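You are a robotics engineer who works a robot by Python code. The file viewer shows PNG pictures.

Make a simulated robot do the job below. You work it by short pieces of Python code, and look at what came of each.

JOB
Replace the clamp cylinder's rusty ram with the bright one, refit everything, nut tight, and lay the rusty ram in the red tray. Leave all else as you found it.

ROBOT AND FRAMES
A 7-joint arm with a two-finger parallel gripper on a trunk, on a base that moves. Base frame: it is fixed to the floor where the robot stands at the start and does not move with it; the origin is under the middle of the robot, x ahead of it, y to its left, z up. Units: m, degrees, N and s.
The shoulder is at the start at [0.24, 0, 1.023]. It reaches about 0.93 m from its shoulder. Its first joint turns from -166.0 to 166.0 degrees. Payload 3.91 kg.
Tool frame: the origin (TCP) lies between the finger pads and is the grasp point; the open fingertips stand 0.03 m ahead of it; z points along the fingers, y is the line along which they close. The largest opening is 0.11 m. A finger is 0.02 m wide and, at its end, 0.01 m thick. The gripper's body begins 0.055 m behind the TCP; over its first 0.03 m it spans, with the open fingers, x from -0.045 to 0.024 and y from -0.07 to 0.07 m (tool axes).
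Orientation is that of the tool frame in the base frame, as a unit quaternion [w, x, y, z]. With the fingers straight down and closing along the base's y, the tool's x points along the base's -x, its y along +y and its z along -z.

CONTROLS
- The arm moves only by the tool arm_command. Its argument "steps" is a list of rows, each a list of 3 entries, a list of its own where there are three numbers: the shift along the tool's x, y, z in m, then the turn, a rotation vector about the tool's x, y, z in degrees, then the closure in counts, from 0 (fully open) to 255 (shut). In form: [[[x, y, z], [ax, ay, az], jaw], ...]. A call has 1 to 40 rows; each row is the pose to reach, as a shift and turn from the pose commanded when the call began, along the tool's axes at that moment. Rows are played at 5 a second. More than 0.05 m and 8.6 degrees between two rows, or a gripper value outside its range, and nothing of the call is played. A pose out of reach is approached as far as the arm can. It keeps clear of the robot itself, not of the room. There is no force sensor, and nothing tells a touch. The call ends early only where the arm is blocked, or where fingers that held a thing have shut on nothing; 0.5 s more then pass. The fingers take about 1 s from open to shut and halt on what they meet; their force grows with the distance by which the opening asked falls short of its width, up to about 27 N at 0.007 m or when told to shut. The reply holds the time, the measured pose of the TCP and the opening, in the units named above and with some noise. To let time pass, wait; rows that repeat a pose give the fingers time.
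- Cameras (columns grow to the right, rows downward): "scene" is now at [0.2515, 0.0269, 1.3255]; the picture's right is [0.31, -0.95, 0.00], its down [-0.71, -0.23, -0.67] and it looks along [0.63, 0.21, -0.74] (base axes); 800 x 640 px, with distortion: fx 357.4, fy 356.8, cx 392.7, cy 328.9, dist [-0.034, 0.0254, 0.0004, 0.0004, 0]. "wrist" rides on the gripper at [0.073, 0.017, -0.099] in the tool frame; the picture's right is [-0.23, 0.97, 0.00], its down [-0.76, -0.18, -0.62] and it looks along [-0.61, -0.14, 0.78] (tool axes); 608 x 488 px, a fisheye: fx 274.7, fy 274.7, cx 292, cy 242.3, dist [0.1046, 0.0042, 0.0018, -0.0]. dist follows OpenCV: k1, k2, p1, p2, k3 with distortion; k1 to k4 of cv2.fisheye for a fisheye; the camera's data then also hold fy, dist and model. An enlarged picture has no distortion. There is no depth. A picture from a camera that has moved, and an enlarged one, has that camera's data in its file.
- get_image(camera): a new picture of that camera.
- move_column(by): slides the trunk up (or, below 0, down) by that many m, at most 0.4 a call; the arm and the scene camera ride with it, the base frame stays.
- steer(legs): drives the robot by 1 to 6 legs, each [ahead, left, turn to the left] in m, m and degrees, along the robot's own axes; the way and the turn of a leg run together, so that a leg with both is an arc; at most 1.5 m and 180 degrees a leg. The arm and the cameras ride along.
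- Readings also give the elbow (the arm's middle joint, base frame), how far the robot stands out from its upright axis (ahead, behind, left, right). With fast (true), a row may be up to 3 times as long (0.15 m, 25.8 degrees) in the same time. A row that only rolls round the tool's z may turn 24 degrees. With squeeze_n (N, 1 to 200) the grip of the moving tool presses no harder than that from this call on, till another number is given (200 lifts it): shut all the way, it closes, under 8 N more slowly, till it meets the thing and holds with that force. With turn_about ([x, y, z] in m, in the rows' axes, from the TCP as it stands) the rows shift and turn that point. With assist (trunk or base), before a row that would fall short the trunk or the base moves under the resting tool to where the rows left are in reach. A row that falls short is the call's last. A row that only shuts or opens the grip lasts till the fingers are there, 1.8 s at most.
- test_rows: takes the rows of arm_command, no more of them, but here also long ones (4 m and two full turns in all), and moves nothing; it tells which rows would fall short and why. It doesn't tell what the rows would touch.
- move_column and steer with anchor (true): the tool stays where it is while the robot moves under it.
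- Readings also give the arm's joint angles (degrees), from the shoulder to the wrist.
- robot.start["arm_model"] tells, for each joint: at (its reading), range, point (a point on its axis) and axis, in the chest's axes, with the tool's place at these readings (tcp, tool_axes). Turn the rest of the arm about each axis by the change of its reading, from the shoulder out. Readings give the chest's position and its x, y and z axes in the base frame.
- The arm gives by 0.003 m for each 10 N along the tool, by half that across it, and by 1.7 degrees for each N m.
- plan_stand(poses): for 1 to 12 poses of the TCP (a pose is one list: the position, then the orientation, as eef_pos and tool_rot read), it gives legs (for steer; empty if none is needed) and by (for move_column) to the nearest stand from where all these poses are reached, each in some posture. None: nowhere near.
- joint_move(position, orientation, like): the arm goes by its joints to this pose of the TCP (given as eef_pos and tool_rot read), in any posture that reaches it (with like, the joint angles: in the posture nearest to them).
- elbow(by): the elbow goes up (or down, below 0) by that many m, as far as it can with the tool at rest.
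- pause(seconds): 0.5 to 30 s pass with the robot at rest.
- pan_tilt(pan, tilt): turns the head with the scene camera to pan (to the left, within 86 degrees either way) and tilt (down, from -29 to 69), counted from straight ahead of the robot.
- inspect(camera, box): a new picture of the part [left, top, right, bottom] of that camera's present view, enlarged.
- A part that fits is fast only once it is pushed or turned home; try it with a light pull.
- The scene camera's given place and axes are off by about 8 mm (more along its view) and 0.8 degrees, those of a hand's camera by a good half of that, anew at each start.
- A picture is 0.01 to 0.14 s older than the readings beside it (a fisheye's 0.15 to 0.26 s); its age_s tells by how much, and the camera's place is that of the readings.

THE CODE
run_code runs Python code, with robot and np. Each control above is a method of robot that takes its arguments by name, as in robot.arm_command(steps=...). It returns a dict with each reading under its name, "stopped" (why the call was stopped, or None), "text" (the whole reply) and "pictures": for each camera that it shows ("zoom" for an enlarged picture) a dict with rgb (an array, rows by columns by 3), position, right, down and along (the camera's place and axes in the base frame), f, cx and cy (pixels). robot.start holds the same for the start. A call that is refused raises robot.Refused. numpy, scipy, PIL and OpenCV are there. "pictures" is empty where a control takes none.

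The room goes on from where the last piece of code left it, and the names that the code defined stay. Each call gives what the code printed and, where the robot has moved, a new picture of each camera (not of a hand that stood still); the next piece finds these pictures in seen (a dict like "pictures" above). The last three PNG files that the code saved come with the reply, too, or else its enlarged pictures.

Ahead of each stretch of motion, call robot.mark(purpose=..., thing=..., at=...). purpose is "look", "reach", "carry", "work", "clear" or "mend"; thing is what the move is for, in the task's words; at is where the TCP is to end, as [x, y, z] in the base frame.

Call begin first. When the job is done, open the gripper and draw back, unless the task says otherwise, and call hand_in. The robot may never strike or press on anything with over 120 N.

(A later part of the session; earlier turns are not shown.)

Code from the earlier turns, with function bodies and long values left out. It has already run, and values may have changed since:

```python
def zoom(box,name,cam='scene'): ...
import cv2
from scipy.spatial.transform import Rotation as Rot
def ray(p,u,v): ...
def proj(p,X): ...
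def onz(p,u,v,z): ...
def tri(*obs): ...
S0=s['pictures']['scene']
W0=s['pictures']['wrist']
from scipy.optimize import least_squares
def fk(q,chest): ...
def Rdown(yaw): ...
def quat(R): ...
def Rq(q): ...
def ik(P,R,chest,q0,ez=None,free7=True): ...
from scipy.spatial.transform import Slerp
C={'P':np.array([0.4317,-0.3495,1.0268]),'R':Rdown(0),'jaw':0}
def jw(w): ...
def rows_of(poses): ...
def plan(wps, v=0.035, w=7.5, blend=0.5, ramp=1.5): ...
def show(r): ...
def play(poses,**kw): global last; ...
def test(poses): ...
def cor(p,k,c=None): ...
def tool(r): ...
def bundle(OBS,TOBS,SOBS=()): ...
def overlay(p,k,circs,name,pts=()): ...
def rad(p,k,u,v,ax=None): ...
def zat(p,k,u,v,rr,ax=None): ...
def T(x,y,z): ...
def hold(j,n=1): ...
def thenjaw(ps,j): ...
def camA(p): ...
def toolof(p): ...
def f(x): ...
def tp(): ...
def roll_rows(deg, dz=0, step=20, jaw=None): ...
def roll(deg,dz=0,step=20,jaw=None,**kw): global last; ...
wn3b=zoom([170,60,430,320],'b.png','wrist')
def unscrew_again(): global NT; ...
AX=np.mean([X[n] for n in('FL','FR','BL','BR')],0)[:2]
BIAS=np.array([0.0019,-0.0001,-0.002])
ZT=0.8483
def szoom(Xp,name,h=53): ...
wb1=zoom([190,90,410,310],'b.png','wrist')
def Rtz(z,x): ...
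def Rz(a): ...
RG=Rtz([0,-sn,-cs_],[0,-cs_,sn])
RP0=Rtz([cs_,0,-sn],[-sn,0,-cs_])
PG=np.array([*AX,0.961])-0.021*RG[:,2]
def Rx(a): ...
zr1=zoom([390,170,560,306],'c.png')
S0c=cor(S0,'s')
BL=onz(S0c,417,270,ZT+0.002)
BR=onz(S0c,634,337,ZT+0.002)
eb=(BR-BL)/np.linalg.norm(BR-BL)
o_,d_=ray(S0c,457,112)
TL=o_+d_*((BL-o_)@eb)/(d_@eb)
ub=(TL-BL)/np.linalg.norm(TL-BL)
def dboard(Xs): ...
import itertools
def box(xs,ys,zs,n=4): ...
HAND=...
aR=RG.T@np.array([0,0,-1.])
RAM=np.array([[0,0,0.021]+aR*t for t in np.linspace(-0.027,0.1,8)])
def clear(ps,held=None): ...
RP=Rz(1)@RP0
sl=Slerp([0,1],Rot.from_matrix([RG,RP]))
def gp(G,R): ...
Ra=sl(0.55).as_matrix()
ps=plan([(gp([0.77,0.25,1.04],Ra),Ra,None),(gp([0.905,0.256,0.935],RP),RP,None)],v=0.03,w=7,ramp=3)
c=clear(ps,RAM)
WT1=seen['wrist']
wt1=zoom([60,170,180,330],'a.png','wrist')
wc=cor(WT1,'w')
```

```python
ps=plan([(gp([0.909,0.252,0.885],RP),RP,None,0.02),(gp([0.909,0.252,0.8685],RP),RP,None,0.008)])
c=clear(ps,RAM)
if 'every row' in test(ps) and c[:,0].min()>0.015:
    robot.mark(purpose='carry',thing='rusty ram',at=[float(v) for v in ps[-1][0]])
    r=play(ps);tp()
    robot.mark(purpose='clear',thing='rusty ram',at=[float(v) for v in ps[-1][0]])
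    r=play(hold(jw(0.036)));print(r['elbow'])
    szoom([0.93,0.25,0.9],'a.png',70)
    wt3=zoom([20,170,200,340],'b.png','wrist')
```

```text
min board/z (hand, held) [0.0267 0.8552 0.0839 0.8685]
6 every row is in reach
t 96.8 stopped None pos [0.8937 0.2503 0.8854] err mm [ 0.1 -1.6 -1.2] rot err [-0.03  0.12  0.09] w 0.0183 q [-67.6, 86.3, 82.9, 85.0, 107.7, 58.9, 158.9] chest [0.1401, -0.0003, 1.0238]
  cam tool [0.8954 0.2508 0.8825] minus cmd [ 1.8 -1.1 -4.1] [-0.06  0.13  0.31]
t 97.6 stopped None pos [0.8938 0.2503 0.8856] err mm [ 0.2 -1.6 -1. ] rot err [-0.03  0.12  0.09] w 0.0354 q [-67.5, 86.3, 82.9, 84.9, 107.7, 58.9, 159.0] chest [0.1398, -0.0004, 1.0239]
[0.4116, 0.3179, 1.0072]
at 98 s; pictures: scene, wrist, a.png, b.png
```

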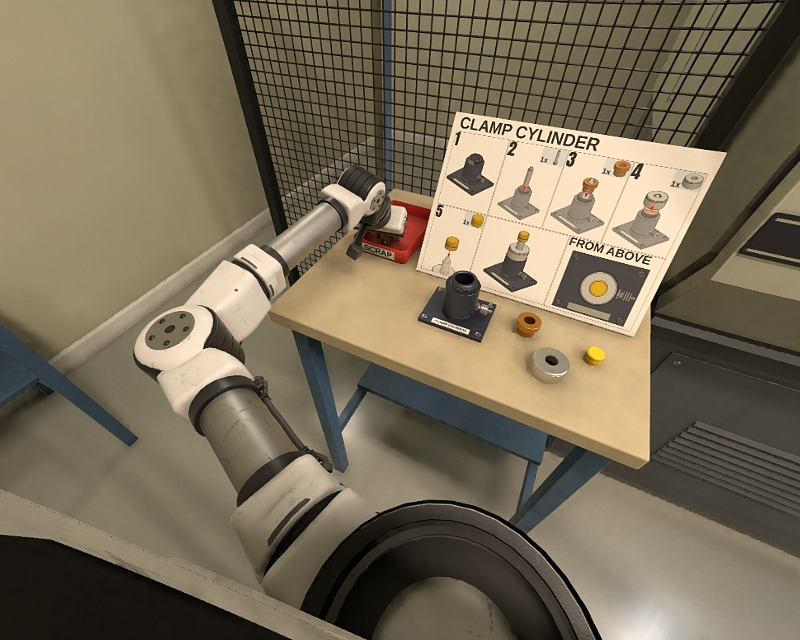

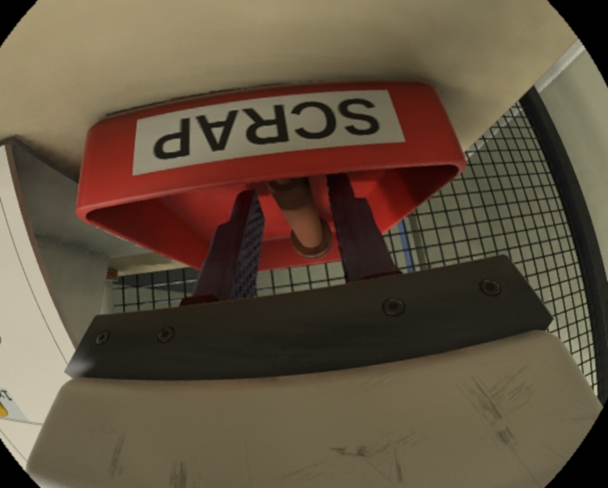

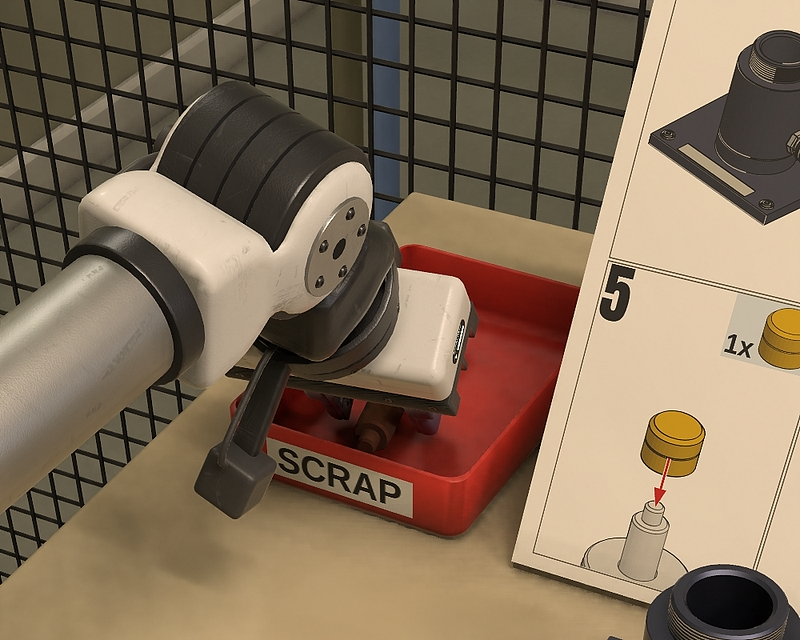

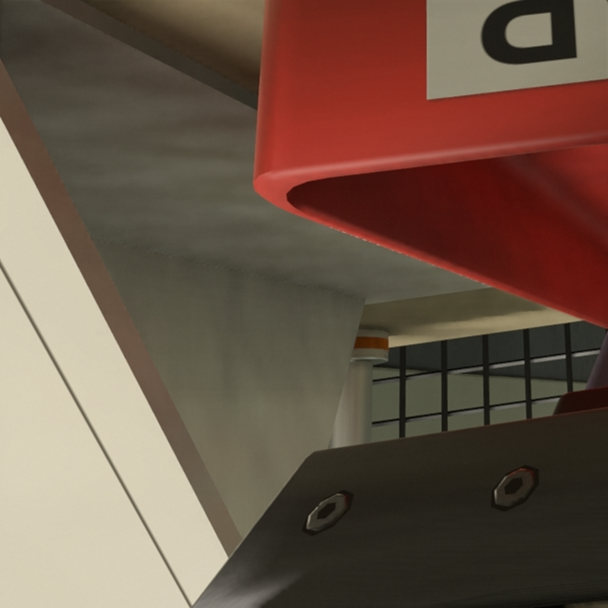

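```python
a1=cor(wt1,'w');a3=cor(wt3,'w')
print('band edge',tri((a1,333,222),(a3,389,345)),onz(a1,333,222,ZT+0.007),onz(a3,389,345,ZT+0.007))
o1,d1=ray(a1,248,330);_,d2=ray(a1,311,338);_,d3=ray(a1,308,480)
az=lambda d:np.arctan2(d[1],d[0]);da=az(d2)-az(d1);rng=0.0195/abs(da);am=(az(d1)+az(d2))/2;print(np.degrees([az(d1),az(d2),az(d3)]),rng,o1[:2]+rng*np.array([np.cos(am),np.sin(am)]))
print('gusset foot',tri((a1,303,118),(a3,366,295)),onz(a1,303,118,ZT+0.004),onz(a3,366,295,ZT+0.004))
print('gusset base line',onz(a1,130,25,ZT+0.004),onz(a3,100,243,ZT+0.004))
print('plate back edge',onz(a1,300,137,ZT+0.004),onz(a1,582,99,ZT+0.004))
print('table back edge',onz(a1,335,250,ZT),onz(a1,606,216,ZT))
G0=onz(a1,303,118,ZT+0.004)
for p,u,v in((a1,241,335),(a3,330,448)):
    o_,d_=ray(p,u,v);print('gusset edge',o_+d_*((G0-o_)@eb)/(d_@eb))
print('fence foot',onz(cor(S0,'s'),293,283,0),[onz(cor(WT1,'w'),*q,0) for q in[(465,3)]], onz(cor(W0,'w'),365,238,0),onz(cor(W0,'w'),322,197,0))
```

```text
band edge (array([ 1.0706, -0.0092,  0.8547]), [8.91596988521799e-05, 8.915969885188492e-05]) [ 1.0691 -0.0079  0.8553] [ 1.0675 -0.0062  0.8553]
[-47.0962 -44.3479 -44.3295] 0.4065217337605792 [ 1.061  -0.0225]
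gusset foot (array([1.0057, 0.0404, 0.8446]), [0.00014980581667418014, 0.0001498058166739779]) [0.9928 0.0532 0.8523] [0.9805 0.0657 0.8523]
gusset base line [0.9356 0.0617 0.8523] [0.8981 0.0729 0.8523]
plate back edge [1.0036 0.0414 0.8523] [1.0158 0.1328 0.8523]
table back edge [ 1.118  -0.053   0.8483] [1.1384 0.0724 0.8483]
gusset edge [0.9727 0.0561 0.9236]
gusset edge [0.9778 0.0554 0.9068]
fence foot [1.5519 1.0494 0.    ] [array([1.4621, 0.9768, 0.    ])] [ 1.2855 -0.163   0.    ] [ 0.9998 -0.3465  0.    ]
at 98 s; pictures: none, as the robot has not moved
```

```python
W0c=cor(W0,'w');print('legs',onz(W0c,333,98,0),onz(W0c,470,102,0))
RB=np.array([1.059,-0.021])
print(robot.plan_stand(poses=[[float(v) for v in [*RB,z]+quat(Rdown(172))] for z in(0.965,1.25)]+[[0.728,0.052,0.96]+[float(v) for v in quat(Rdown(90))],[0.645,-0.11,0.882]+[float(v) for v in quat(Rdown(200))]])['text'])
robot.mark(purpose='clear',thing='rusty ram',at=[float(v) for v in C['P']+[0,0,0.14]])
ch0=np.array(last['chest position'])
r=robot.move_column(by=0.14);last=r;C['P']=C['P']+[0,0,0.14];show(r);print(r['text']);tp()
```

```text
legs [ 0.571 -0.23   0.   ] [0.6633 0.3449 0.    ]
legs: [[0.825, 0.75, 0.0], [0.0, 0.0, -90.0]]
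by: 0.1
t 99.9 stopped None pos [0.8939 0.2505 1.0266] err mm [ 0.3 -1.4  0. ] rot err [-0.03  0.12  0.09] w 0.0354 q [-67.5, 85.7, 82.5, 85.0, 108.2, 59.3, 159.2] chest [0.1396, 0.0008, 1.1647]
clock: 99.9
eef_pos: [0.8939, 0.2505, 1.0266]
tool_rot: [0.341, -0.009, 0.94, 0.003]
width: 0.0354
joint angles: [-67.5, 85.7, 82.5, 85.0, 108.2, 59.3, 159.2]
elbow: [0.4134, 0.3194, 1.1409]
trunk travel left (down, up): [-0.678, 0.004]
robot x, y, heading: [0.0009, -0.0005, -0.0]
stands out: [0.921, 0.34, 0.384, 0.34]
chest position: [0.1396, 0.0008, 1.1647]
chest axes: [[1.0, 0.0, -0.0002], [0.0, 1.0, -0.0001], [0.0002, 0.0001, 1.0]]
head pan, tilt: [18.3, 48.1]
  cam tool [0.8962 0.2512 1.0239] minus cmd [ 2.6 -0.7 -2.7] [-0.02  0.1   0.29]
at 100 s; pictures: scene, wrist
```

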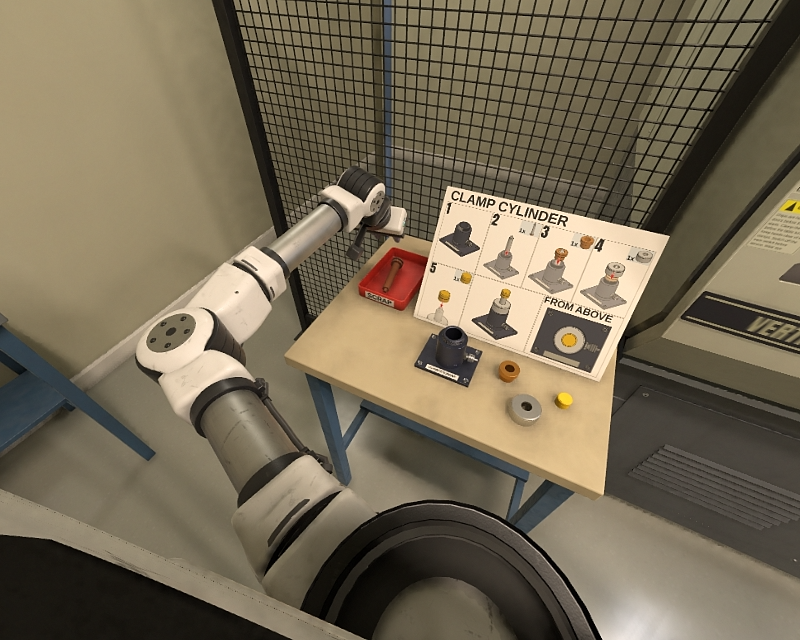

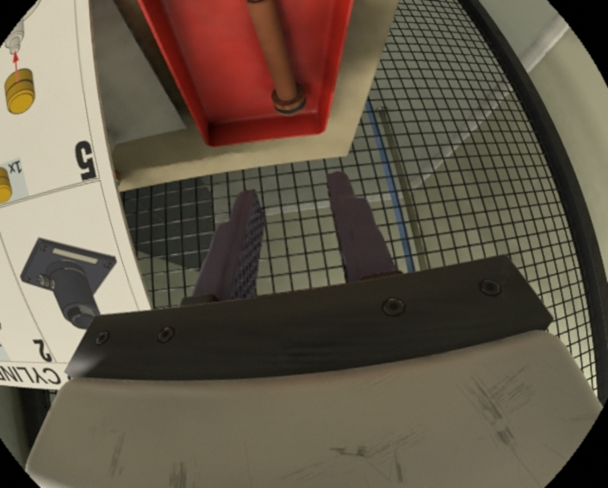

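```python
S5=seen['scene']
def pose(P,R):return [float(v) for v in list(P)+quat(R)]
for lab,pp in [('ram low',[pose([*RB,0.97],Rdown(172))]),('ram high',[pose([*RB,1.25],Rdown(172))]),('both+cyl',[pose([*RB,0.97],Rdown(172)),pose([*RB,1.25],Rdown(172)),pose([*AX,0.96],Rdown(90))])]:
    print(lab,robot.plan_stand(poses=pp)['text'].replace('\n',' '))
S5c=cor(S5,'s')
print('TL',tri((S0c,457,112),(S5c,447,186)),'TR',tri((S0c,726,153),(S5c,669,236)))
q=np.array([-20,115,120,50,50,70,-50.])
for bx in(0.15,0.18,0.21):
    ch=np.array([0.14+bx,0,1.164])
    for z in(0.97,1.25):
      for ez in (1.22,1.30,1.4):
        qq,e,el=ik(np.array([*RB,z]),Rdown(172),ch,q,ez=ez);wr=fk(qq,ch)[2][5]
        print(bx,z,qq.round(0),round(e,4),el,'forearm axis to board',dboard(np.linspace(el,wr,40)).min().round(3))
```

```text
ram low legs: [[0.3, 0.075, 0.0]] by: 0.0
ram high legs: [[0.3, 0.075, 0.0]] by: 0.0
both+cyl legs: [[0.225, -0.075, 0.0]] by: 0.0
TL (array([0.9678, 0.1379, 1.1157]), [0.0012821607874784512, 0.0012821607874783788]) TR (array([ 0.9122, -0.2759,  1.1134]), [0.0002606701546626003, 0.00026067015466268057])
0.15 0.97 [-24. 101. 109.  56.  70.  81. -20.] 0.0 [0.7276 0.1168 1.2204] forearm axis to board 0.075
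0.15 0.97 [-13. 115. 147.  56.  32.  67.  -8.] 0.0 [0.7246 0.0573 1.2887] forearm axis to board 0.092
0.15 0.97 [-13. 115. 147.  56.  32.  67.  -8.] 0.0001 [0.7246 0.0573 1.2887] forearm axis to board 0.092
0.15 1.25 [ -4. 116. 114.  11.  62. 111.   1.] 0.0046 [ 0.7215 -0.0109  1.3083] forearm axis to board 0.272
0.15 1.25 [ -4. 116. 114.  11.  62. 110.   1.] 0.0046 [ 0.7214 -0.0104  1.3085] forearm axis to board 0.272
0.15 1.25 [ -4. 116. 117.  11.  59. 110.   1.] 0.0046 [ 0.7213 -0.0098  1.3088] forearm axis to board 0.272
0.18 0.97 [-30. 100. 104.  67.  75.  81. -26.] 0.0 [0.7439 0.1507 1.2204] forearm axis to board 0.075
0.18 0.97 [-21. 116. 135.  67.  44.  66. -17.] 0.0 [0.7408 0.0976 1.2996] forearm axis to board 0.095
0.18 0.97 [-16. 120. 147.  67.  32.  62. -11.] 0.0 [0.7395 0.0693 1.3186] forearm axis to board 0.098
0.18 1.25 [-19. 111.  76.  39.  87. 115. -15.] 0.0 [0.7461 0.0753 1.3012] forearm axis to board 0.264
0.18 1.25 [-19. 111.  76.  39.  87. 115. -15.] 0.0 [0.7459 0.0753 1.3015] forearm axis to board 0.264
0.18 1.25 [-18. 124. 114.  39.  51. 103. -10.] 0.0 [0.7219 0.0619 1.3533] forearm axis to board 0.298
0.21 0.97 [-35. 100. 101.  76.  77.  82. -31.] 0.0 [0.76   0.1775 1.2204] forearm axis to board 0.076
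0.21 0.97 [-29. 115. 125.  76.  54.  66. -24.] 0.0 [0.7571 0.1342 1.2999] forearm axis to board 0.096
0.21 0.97 [-19. 124. 145.  76.  34.  58. -14.] 0.0 [0.7545 0.0815 1.3413] forearm axis to board 0.103
0.21 1.25 [-26. 110.  73.  53.  82. 115. -23.] 0.0 [0.7641 0.1184 1.2986] forearm axis to board 0.259
0.21 1.25 [-27. 111.  74.  53.  82. 115. -23.] 0.0 [0.763  0.1186 1.3009] forearm axis to board 0.261
0.21 1.25 [-27. 124. 101.  53.  56. 102. -18.] 0.0 [0.7345 0.1073 1.3598] forearm axis to board 0.301
at 100 s; pictures: scene, wrist
```

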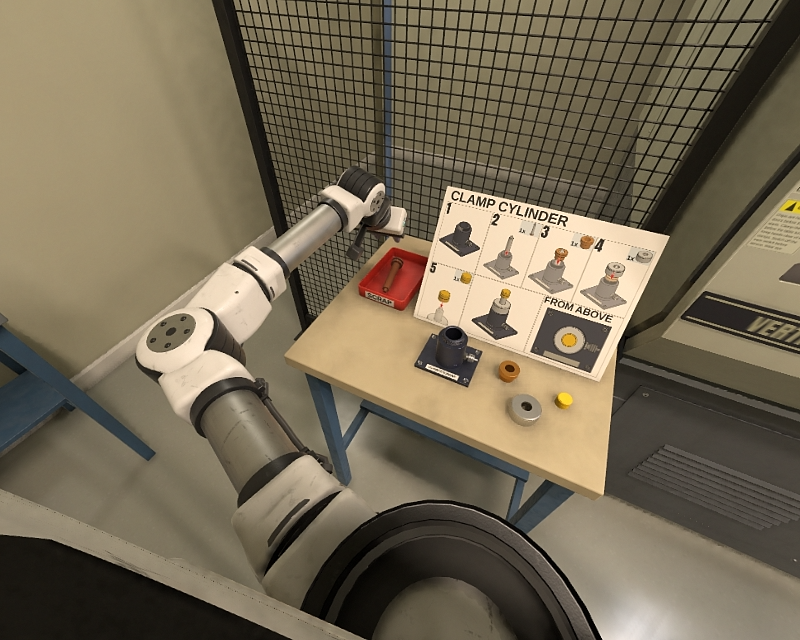

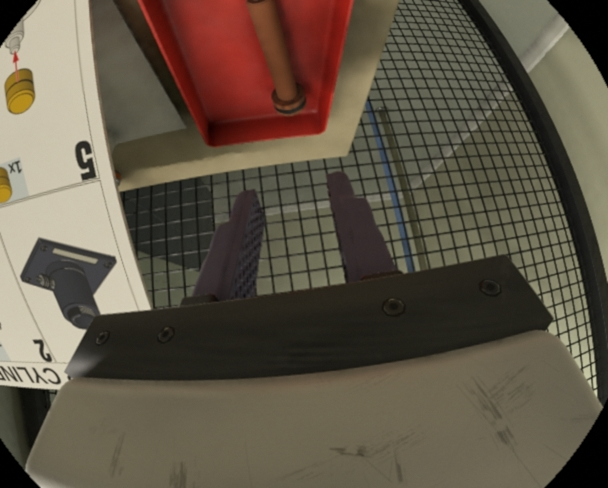

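```python
Rm=Slerp([0,1],Rot.from_matrix([RP,Rdown(90)]))(0.45).as_matrix()
ps=plan([(T(0.86,0.19,1.19),Rm,None),(T(RB[0]-0.19,RB[1],1.20),Rdown(90),jw(0.05))],v=0.035,w=7.5,ramp=3)
c=clear(ps)
if 'every row' in test(ps) and c[:,0].min()>0.02:
    robot.mark(purpose='reach',thing='bright ram',at=[float(RB[0]),float(RB[1]),1.2])
    r=play(ps);print(r['elbow']);b0=np.array(r['robot x, y, heading'])
    r=robot.steer(legs=[[0.19,0,0]]);last=r;print(r['text']);b1=np.array(r['robot x, y, heading'])
    dR=Rz(b1[2]-b0[2]);C['P']=dR@(C['P']-[b0[0],b0[1],0])+[b1[0],b1[1],0];C['R']=dR@C['R'];show(r);tp()
```

```text
min board/z (hand, held) [0.0675 1.    ]
16 every row is in reach
t 103.3 stopped None pos [ 0.8661 -0.0226  1.2035] err mm [-1.  -1.7  1.5] rot err [0. 0. 0.] w 0.0483 q [-26.6, 107.7, 77.7, 54.5, 82.2, 109.9, 59.0] chest [0.14, -0.0002, 1.1628]
[0.5614, 0.122, 1.2775]
clock: 105.4
eef_pos: [1.0554, -0.0203, 1.2038]
tool_rot: [0.001, -0.707, 0.707, -0.001]
width: 0.0483
joint angles: [-26.6, 107.7, 77.7, 54.5, 82.2, 109.9, 59.1]
elbow: [0.7477, 0.1232, 1.2805]
trunk travel left (down, up): [-0.678, 0.004]
robot x, y, heading: [0.1915, -0.0001, 0.1]
stands out: [0.922, 0.34, 0.34, 0.34]
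chest position: [0.3289, -0.0001, 1.1632]
chest axes: [[1.0, 0.0017, 0.0005], [-0.0017, 1.0, 0.0], [-0.0005, 0.0, 1.0]]
head pan, tilt: [18.3, 48.1]
t 105.4 stopped None pos [ 1.0554 -0.0203  1.2038] err mm [-2.3 -1.3  1.8] rot err [ 0.   -0.16 -0.1 ] w 0.0483 q [-26.6, 107.7, 77.7, 54.5, 82.2, 109.9, 59.1] chest [0.3289, -0.0001, 1.1632]
  cam tool [ 1.0563 -0.0214  1.2016] minus cmd [-1.4 -2.4 -0.4] [ 0.07 -0.14  0.01]
at 105 s; pictures: scene, wrist
```

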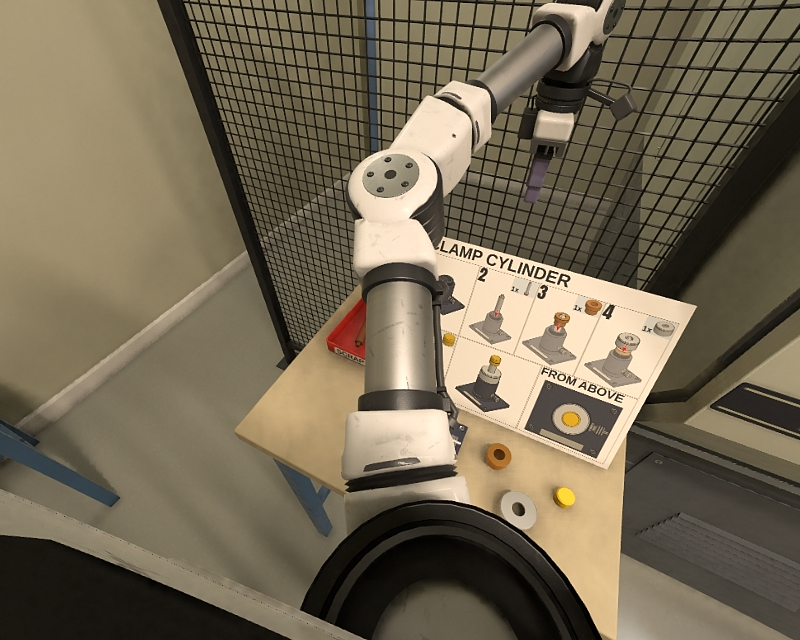

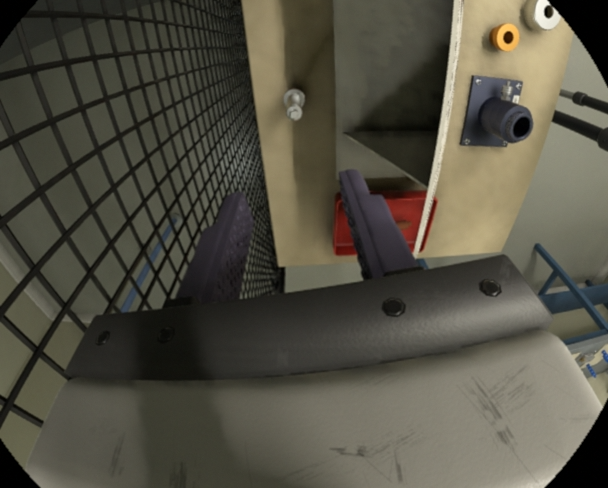

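```python
W6=seen['wrist'];w6=cor(W6,'w')
wq0=zoom([255,65,335,145],'a.png','wrist');wq1=zoom([420,10,580,170],'b.png','wrist')
print('board top back edge',[onz(w6,*q,1.113) for q in[(453,5),(443,100),(428,185),(414,250)]])
print('ram',onz(w6,294,114,0.968),onz(w6,294,98,0.863))
print('gusset',onz(w6,343,132,0.852),onz(w6,427,186,1.05))
```

```text
board top back edge [array([ 0.9414, -0.1031,  1.113 ]), array([ 0.9498, -0.0442,  1.113 ]), array([0.9593, 0.0197, 1.113 ]), array([0.9679, 0.0854, 1.113 ])]
ram [ 1.0586 -0.0201  0.968 ] [ 1.0592 -0.0216  0.863 ]
gusset [0.9935 0.0493 0.852 ] [0.933  0.0582 1.05  ]
at 105 s; pictures: a.png, b.png
```

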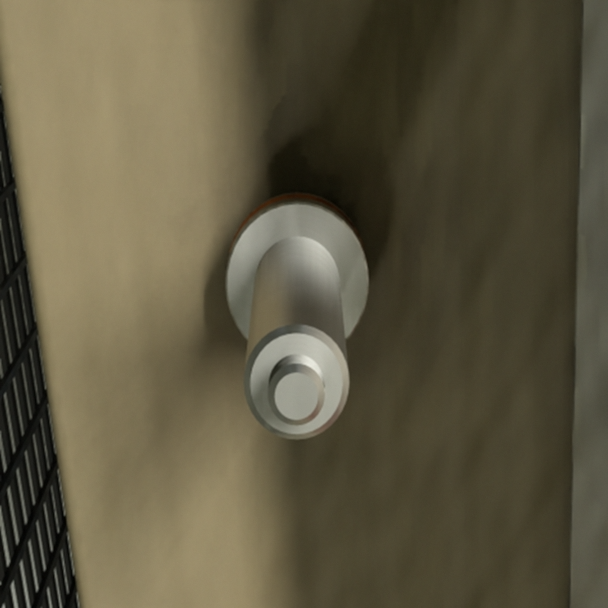

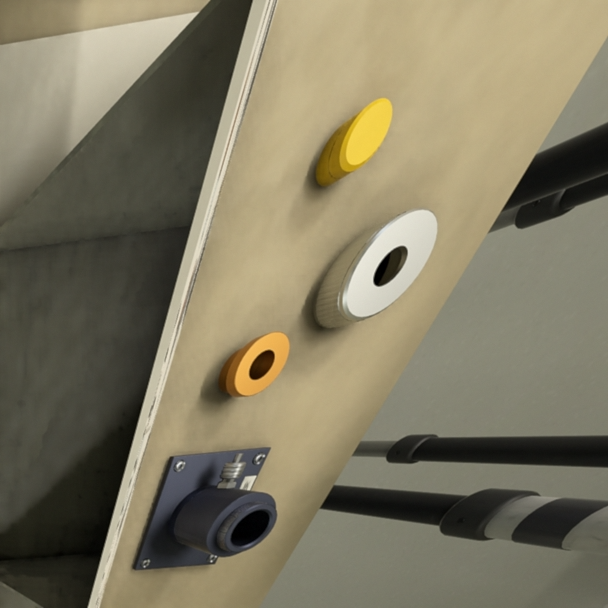

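```python
def rel(p,u,v,z): return (onz(cor(p,'w'),u,v,z)-toolof(p)[0])
d=rel(wq0,297,396,0.9675);print(d,rel(wq0,298,283,0.863))
C['P']=C['P']+[-0.002,-0.0005,0]
TL=np.array([0.9745,0.138,1.115]);ub=(TL-BL)/np.linalg.norm(TL-BL)
RR=C['R'].copy()
tgt=np.array([C['P'][0]+d[0],C['P'][1]+d[1],1.017])
robot.mark(purpose='reach',thing='bright ram',at=[float(tgt[0]),float(tgt[1]),0.965])
ps=plan([(tgt+[0,0,0.01],None,jw(0.042),0.028),(tgt,None,None,0.007)],ramp=2)
def armclear(r):
    pts=fk(np.array(r['joint angles']),np.array(r['chest position']))[2];print('elbow',pts[3],'wrist',pts[5],'forearm axis to board',dboard(np.linspace(pts[3],pts[5],60)).min().round(3))
if 'every row' in test(ps):
    r=play(ps);tp();armclear(r)
    wq2=zoom([220,100,380,260],'a.png','wrist');szoom([0.98,0.0,1.18],'b.png',100)
```

```text
[ 0.0023  0.0025 -0.2341] [ 0.003   0.0023 -0.3386]
10 every row is in reach
t 107.6 stopped None pos [ 1.0595 -0.0183  1.0184] err mm [ 1.4 -1.3  1.4] rot err [ 0.16 -0.16 -0.1 ] w 0.0424 q [-32.9, 93.4, 85.3, 69.4, 88.7, 95.6, 53.5] chest [0.3299, -0.0003, 1.1629]
  cam tool [ 1.06   -0.0183  1.0162] minus cmd [ 1.9 -1.3 -0.8] [ 0.16 -0.   -0.02]
elbow [0.7505 0.1653 1.1871] wrist [ 1.0588 -0.0206  1.2231] forearm axis to board 0.096
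at 108 s; pictures: scene, wrist, a.png, b.png
```

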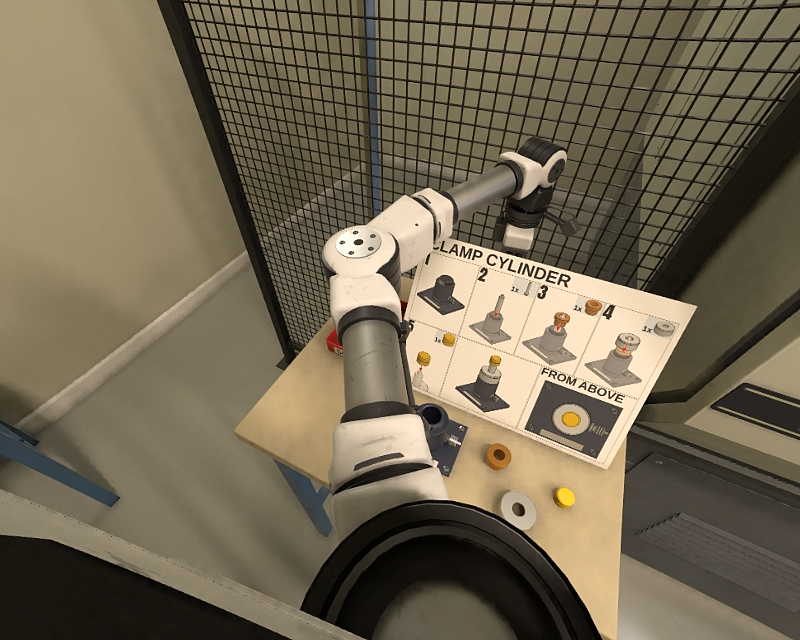

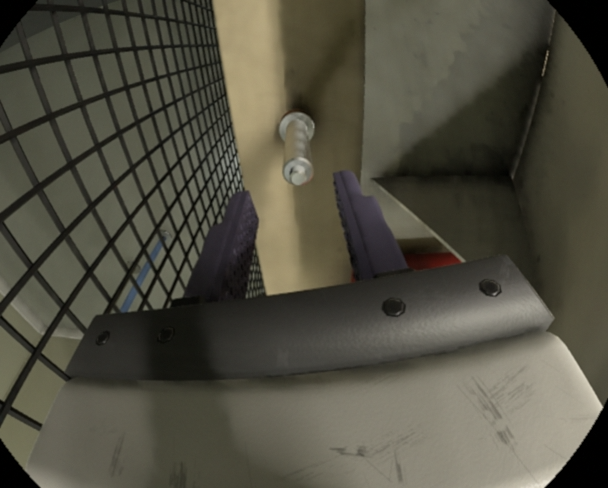

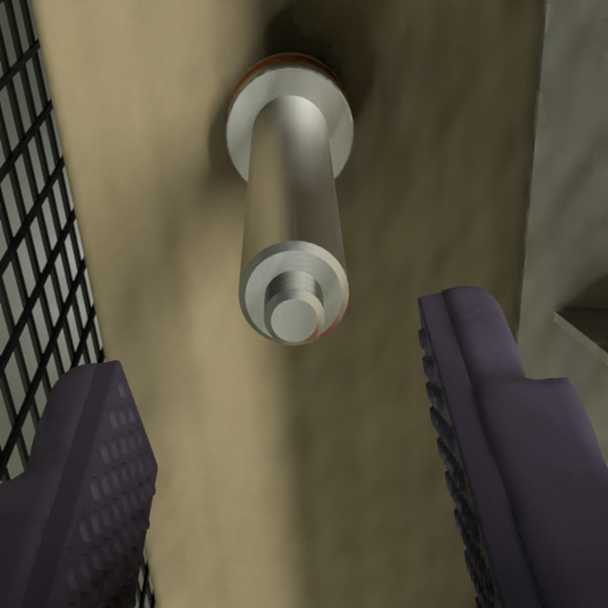

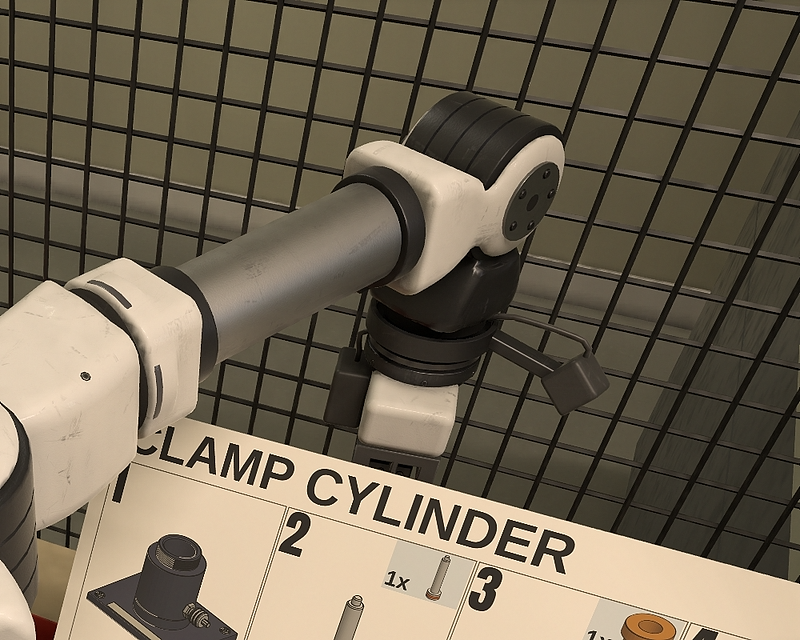

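```python
r=robot.elbow(by=0.08);last=r;show(r);armclear(r);tp()
wq3=zoom([220,100,380,260],'a.png','wrist')
print(rel(wq2,294,321,0.9675),rel(wq2,290,131,0.863))
```

```text
t 108.6 stopped None pos [ 1.0581 -0.0189  1.0173] err mm [ 0.  -1.9  0.3] rot err [ 0.16 -0.16 -0.1 ] w 0.0424 q [-31.5, 107.1, 105.7, 69.4, 68.6, 82.1, 56.2] chest [0.3297, -0.0004, 1.1625]
elbow [0.7431 0.1519 1.2592] wrist [ 1.0586 -0.0212  1.2222] forearm axis to board 0.118
  cam tool [ 1.0603 -0.0195  1.0165] minus cmd [ 2.2 -2.5 -0.5] [ 0.19 -0.08 -0.06]
[-0.0026 -0.0011 -0.0487] [-0.0023 -0.002  -0.1532]
at 109 s; pictures: scene, wrist, a.png
```

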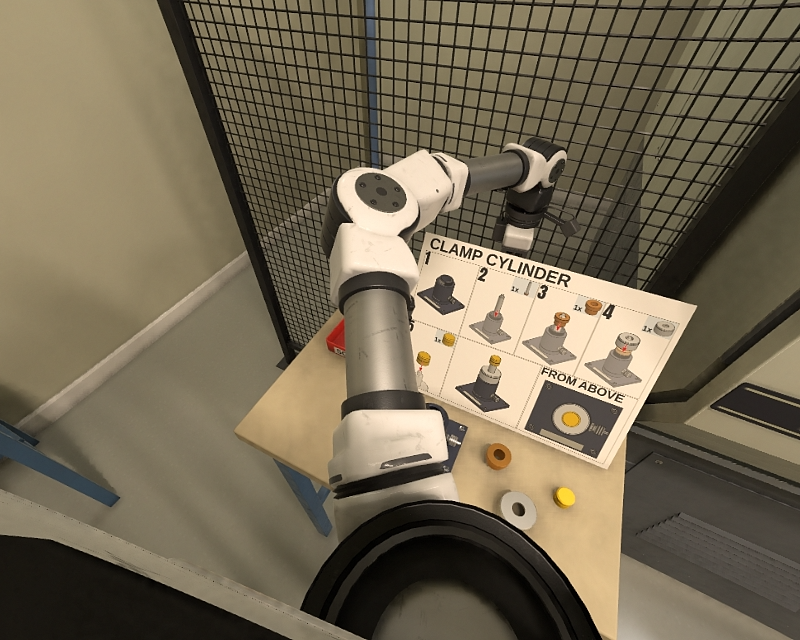

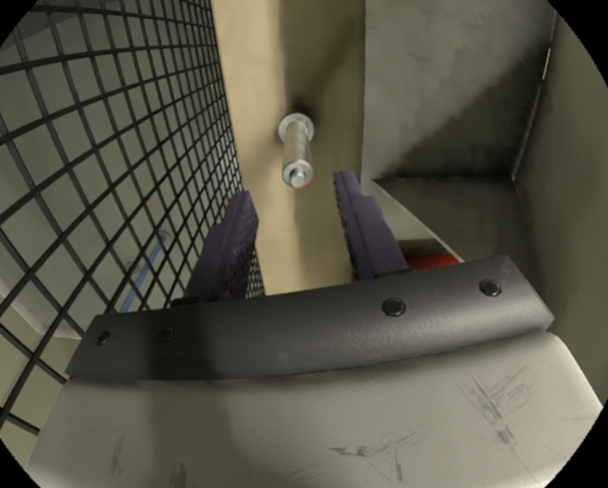

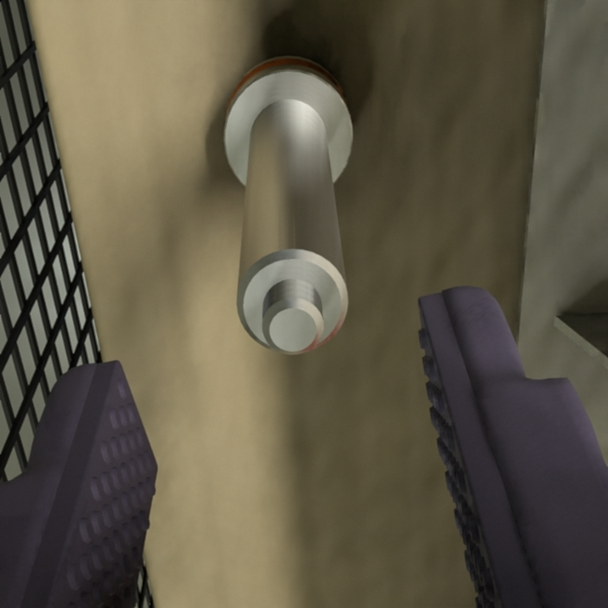

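```python
for dz in(-0.002,0,0.002):print(dz,rel(wq3,293,329,0.9675+dz),rel(wq3,289,134,0.8628+dz),np.linalg.norm(rel(wq3,225,134,0.8628+dz)-rel(wq3,353,134,0.8628+dz)),np.linalg.norm(rel(wq3,237,302,0.958+dz)-rel(wq3,348,302,0.958+dz)))
print('ref rusty tip',rel(wb1,286,494,0.9875),'ref nut',rel(wn3b,287,497,0.9875))
d=(rel(wq3,293,329,0.9675)+rel(wq3,289,134,0.8628))/2
tgt=C['P']+[d[0]+0.0005,d[1],-0.049]
ps=plan([(tgt+[0,0,0.004],None,jw(0.034),0.018),(tgt,None,None,0.004)])
if 'every row' in test(ps):
    r=play(ps);tp();armclear(r)
    wq4=zoom([190,90,410,310],'a.png','wrist')
    r=play(hold(255));tp();RAMG=C['P'].copy()
    wq5=zoom([190,90,410,310],'b.png','wrist')
```

```text
-0.002 [-0.0019  0.0014 -0.051 ] [-0.0016 -0.0006 -0.1557] 0.03212899233861874 0.01936344449259547
0 [-0.0021  0.0005 -0.049 ] [-0.0017 -0.0011 -0.1537] 0.03187406212056431 0.019116557945907508
0.002 [-0.0023 -0.0005 -0.047 ] [-0.0018 -0.0017 -0.1517] 0.031619131902509874 0.01886967139921976
ref rusty tip [-0.0003  0.0008  0.023 ] ref nut [-0.0002  0.0008  0.0263]
5 every row is in reach
t 109.9 stopped None pos [ 1.0591 -0.0178  0.9693] err mm [ 2.4 -0.5  1.3] rot err [ 0.16  0.   -0.1 ] w 0.0337 q [-31.6, 103.4, 107.7, 70.5, 71.3, 78.4, 55.3] chest [0.3299, -0.0003, 1.1625]
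  cam tool [ 1.0601 -0.0176  0.9672] minus cmd [ 3.4 -0.3 -0.8] [ 0.15 -0.04  0.07]
elbow [0.7478 0.1559 1.2355] wrist [ 1.0581 -0.0196  1.1742] forearm axis to board 0.077
t 110.7 stopped None pos [ 1.0594 -0.0177  0.9681] err mm [ 2.7 -0.4  0.1] rot err [ 0.16  0.   -0.1 ] w 0.0182 q [-31.4, 103.4, 107.7, 70.3, 71.3, 78.4, 55.3] chest [0.3299, -0.0003, 1.1625]
  cam tool [ 1.0596 -0.0177  0.9676] minus cmd [ 2.9 -0.4 -0.4] [ 0.23  0.07 -0.01]
at 111 s; pictures: scene, wrist, a.png, b.png
```

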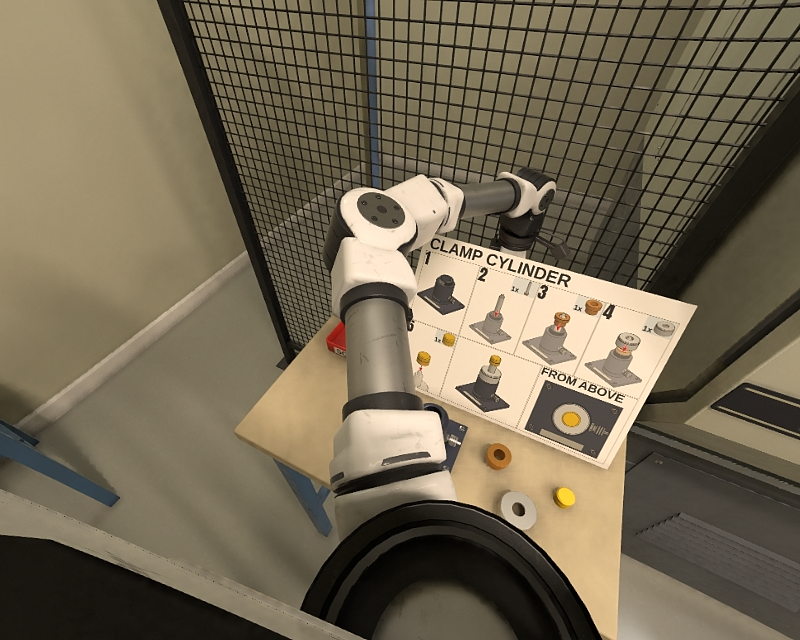

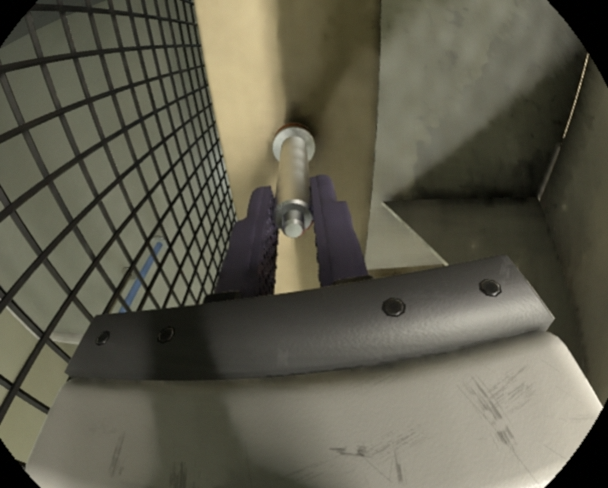

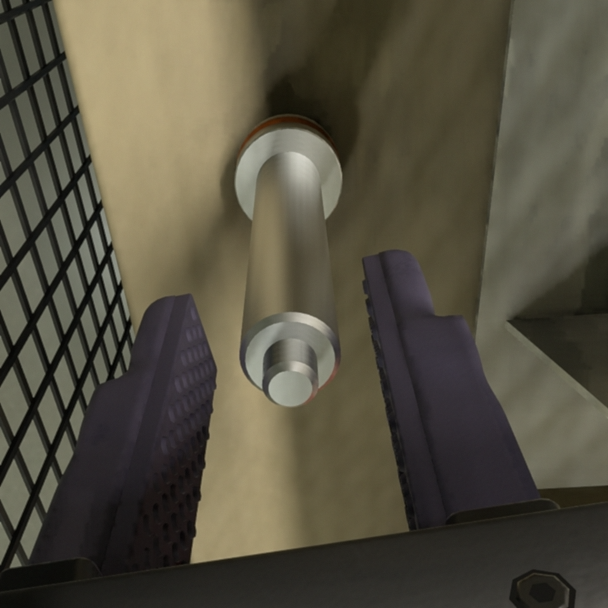

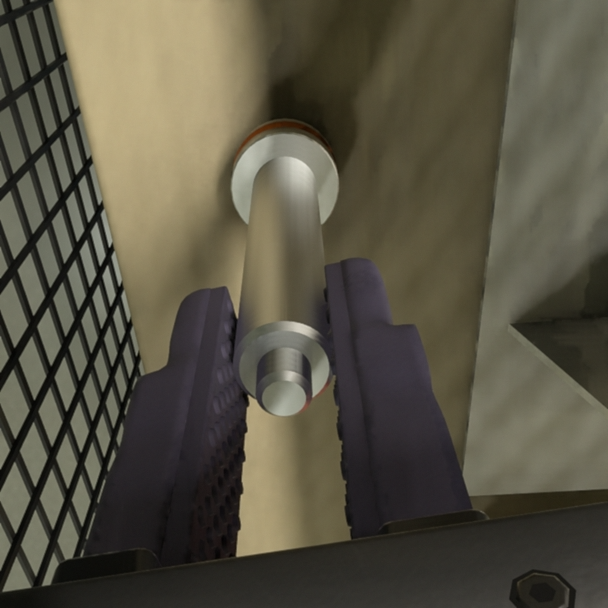

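```python
print(rel(wq5,284,399,0.9675),rel(wq5,285,186,0.8628))
RAM2=np.array([[0,0,t] for t in np.linspace(0,0.119,8)])
P_=C['P']
ps=plan([(P_+[0,0,0.015],None,None,0.012),(P_+[0,0,0.18],None,None),([1.01,-0.005,1.268],None,None),([0.94,0.04,1.268],None,None),([0.916,0.0524,1.24],None,None)],v=0.032,ramp=1.5)
c=clear(ps,RAM2)
if 'every row' in test(ps) and c[:,0].min()>0.02 and c[:,2].min()>0.008:
    robot.mark(purpose='carry',thing='bright ram',at=[0.726,0.052,1.1])
    r=play(ps);Pa,_=tp();armclear(r);c0=np.array(r['chest position']);b0=np.array(r['robot x, y, heading']);e0=np.array(r['eef_pos'])
    assert r['stopped'] is None and r['width']>0.015
    r=robot.steer(legs=[[-0.19,0,0]]);print(r['stopped'],r['robot x, y, heading'],r['eef_pos'])
    assert r['stopped'] is None
    r=robot.move_column(by=-0.14);last=r;print(r['text']);b1=np.array(r['robot x, y, heading']);c1=np.array(r['chest position'])
    dR=Rz(b1[2]-b0[2]);C['P']=dR@(C['P']-c0)+c1;C['R']=dR@C['R'];show(r);Pb,_=tp();print(Pb-Pa,np.array(r['eef_pos'])-e0,c1-c0)
    wi0=zoom([220,70,380,230],'a.png','wrist');zi0=zoom([390,170,560,306],'c.png')
```

```text
[-0.0001 -0.0002 -0.0001] [-0.     -0.0015 -0.1048]
min board/z (hand, held) [0.0307 0.94   0.016  0.851 ]
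16 every row is in reach
t 114.4 stopped None pos [0.918  0.0514 1.2393] err mm [ 2.  -1.  -0.7] rot err [ 0.16  0.   -0.1 ] w 0.0182 q [-56.8, 118.0, 74.9, 88.6, 61.6, 104.0, 51.0] chest [0.3302, -0.0003, 1.1633]
  cam tool [0.919  0.0498 1.2376] minus cmd [ 3.  -2.6 -2.4] [ 0.12  0.05 -0.  ]
elbow [0.6303 0.2434 1.3404] wrist [0.9177 0.0494 1.4436] forearm axis to board 0.326
None [0.0007, 0.0015, 0.1] [0.7276, 0.0523, 1.2399]
clock: 118.6
eef_pos: [0.7279, 0.053, 1.1003]
tool_rot: [-0.002, 0.708, -0.706, 0.0]
width: 0.0182
joint angles: [-56.7, 118.1, 74.9, 88.5, 61.6, 104.0, 51.0]
elbow: [0.4372, 0.2473, 1.2025]
trunk travel left (down, up): [-0.539, 0.144]
robot x, y, heading: [0.0002, 0.0015, 0.1]
stands out: [0.784, 0.34, 0.34, 0.34]
chest position: [0.1399, 0.0007, 1.0244]
chest axes: [[1.0, 0.0059, -0.0001], [-0.0059, 1.0, 0.0], [0.0001, 0.0, 1.0]]
head pan, tilt: [18.3, 48.1]
t 118.6 stopped None pos [0.7279 0.053  1.1003] err mm [ 2.2 -0.4 -0.8] rot err [ 0.16 -0.16  0.06] w 0.0182 q [-56.7, 118.1, 74.9, 88.5, 61.6, 104.0, 51.0] chest [0.1399, 0.0007, 1.0244]
  cam tool [0.7293 0.0523 1.0986] minus cmd [ 3.6 -1.1 -2.5] [ 0.24 -0.1   0.29]
[-0.1897  0.0025 -0.139 ] [-0.1901  0.0016 -0.139 ] [-0.1903  0.001  -0.1389]
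at 119 s; pictures: scene, wrist, a.png, c.png
```

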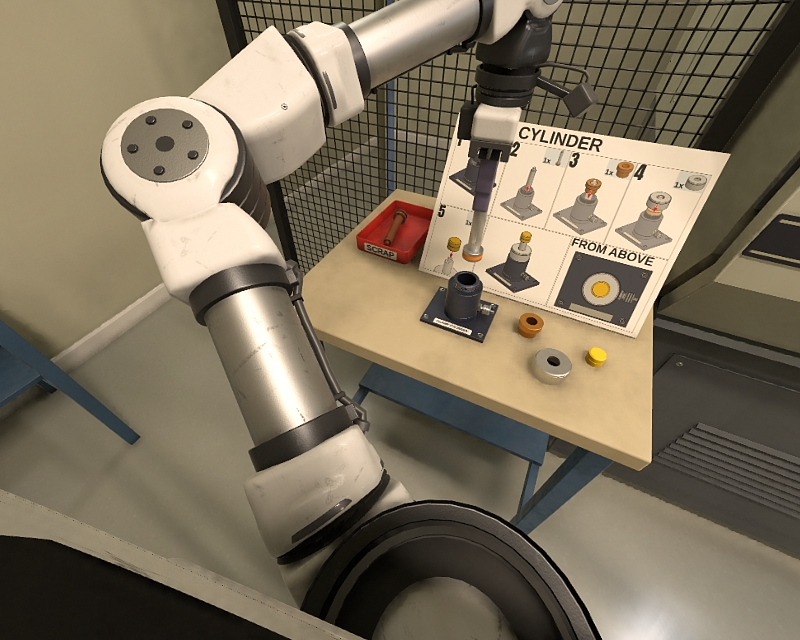

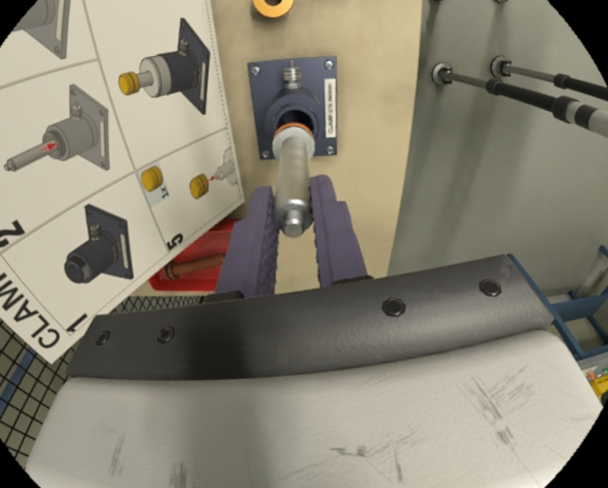

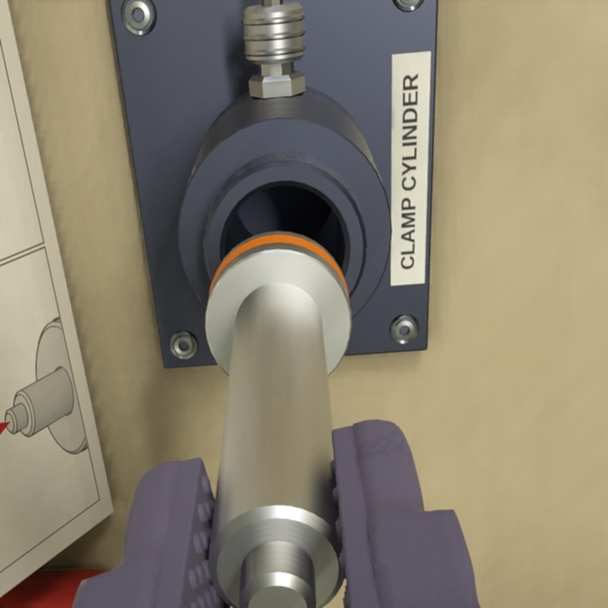

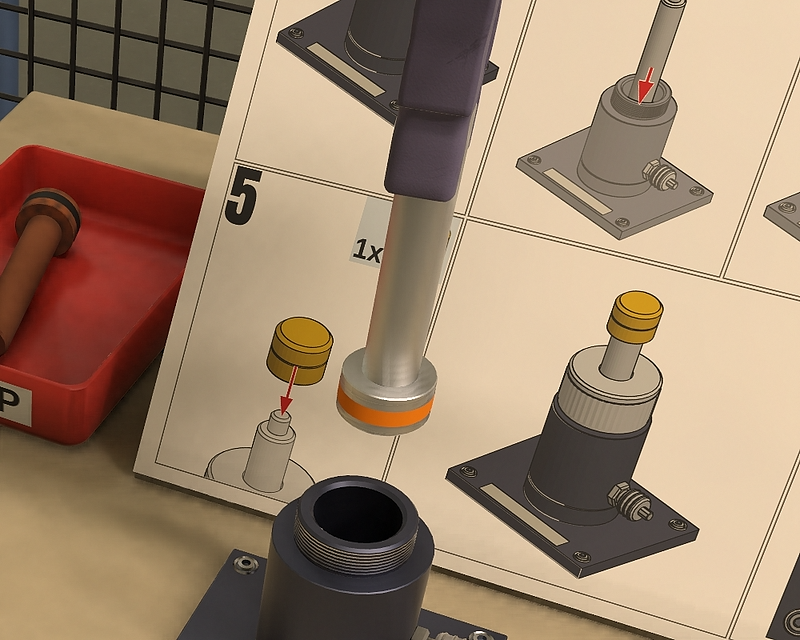

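```python
def fitcirc(p,k,X0,r0,fixz=True,arc=(0,360),win=5,pol=0,name=None):
    # refine a horizontal circle (x,y,r at given z) on image edges
    q=cor(p,k);g=cv2.GaussianBlur(p['rgb'].astype(np.float32),(0,0),0.8)
    from scipy.ndimage import map_coordinates
    x=np.array([X0[0],X0[1],r0]);z=X0[2];a=np.radians(np.linspace(*arc,80))
    for it,w in enumerate((win,3,2)):
        ring=lambda rr:proj(q,np.stack([x[0]+rr*np.cos(a),x[1]+rr*np.sin(a),z+0*a],1))
        uv=ring(x[2]);n=ring(x[2]*1.05)-uv;n/=np.linalg.norm(n,axis=1)[:,None];t=np.arange(-w,w+.01,0.25)
        S=uv[:,None]+n[:,None]*t[None,:,None]
        I=np.stack([map_coordinates(g[...,c],[S[...,1],S[...,0]],order=1) for c in range(3)],-1)
        D=np.gradient(I,axis=1);M=np.linalg.norm(D,axis=-1) if pol==0 else pol*D.sum(-1)
        j=M.argmax(1);E=S[np.arange(len(a)),j];st=M.max(1);ok=st>0.3*np.median(st)
        W=np.array([onz(q,u,v,z)[:2] for u,v in E[ok]])
        o=least_squares(lambda y:np.linalg.norm(W-y[:2],axis=1)-y[2],x,loss='cauchy',f_scale=0.00015);x=o.x
    if name:overlay(p,k,[(x[0],x[1],z,x[2])],name)
    return x,round(float(np.median(abs(o.fun))*1000),2)
zs_=cor(zi0,'s');ws_=cor(wi0,'w')
print('bore',tri((zs_,358.5,514),(ws_,283,243)),'piston',tri((zs_,389,372),(ws_,278.5,322)))
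print('bore s',fitcirc(zi0,'s',onz(zs_,358.5,514,0.9347),0.0163,pol=1),'before',fitcirc(zr1,'s',[*AX,0.9347],0.0163,pol=1))
print('bore w',fitcirc(wi0,'w',onz(ws_,283,243,0.9347),0.0163,arc=(180,360),pol=1,name='a.png'))
zp=toolof(wi0)[0][2]-0.1048
print('piston s',fitcirc(zi0,'s',onz(zs_,389,372,zp),0.0158,name='b.png'),'w',fitcirc(wi0,'w',onz(ws_,278.5,322,zp),0.0158,arc=(150,390)))
print('lateral',rad(zi0,'s',313,511),rad(zi0,'s',404,517),'piston',rad(zi0,'s',338,392),rad(zi0,'s',434,398),'rod',rad(zi0,'s',391,205),rad(zi0,'s',452,210),rad(zi0,'s',364,355),rad(zi0,'s',421,360))
```

```text
bore (array([0.7292, 0.0516, 0.932 ]), [0.0006201089452653655, 0.0006201089452653528]) piston (array([0.7298, 0.0511, 0.9938]), [0.0003772365337111495, 0.0003772365337112359])
bore s (array([0.7261, 0.0524, 0.0162]), 0.1) before (array([0.7261, 0.0523, 0.0162]), 0.02)
bore w (array([0.729 , 0.0526, 0.0176]), 0.01)
piston s (array([0.7301, 0.0514, 0.0161]), 0.1) w (array([0.7302, 0.0514, 0.0159]), 0.06)
lateral (0.0162, 0.9315) (-0.0164, 0.9357) piston (0.0147, 0.9844) (-0.0175, 0.9881) rod (0.0085, 1.0557) (-0.0101, 1.0568) (0.0083, 1.0004) (-0.0105, 1.0018)
at 119 s; pictures: a.png, b.png
```

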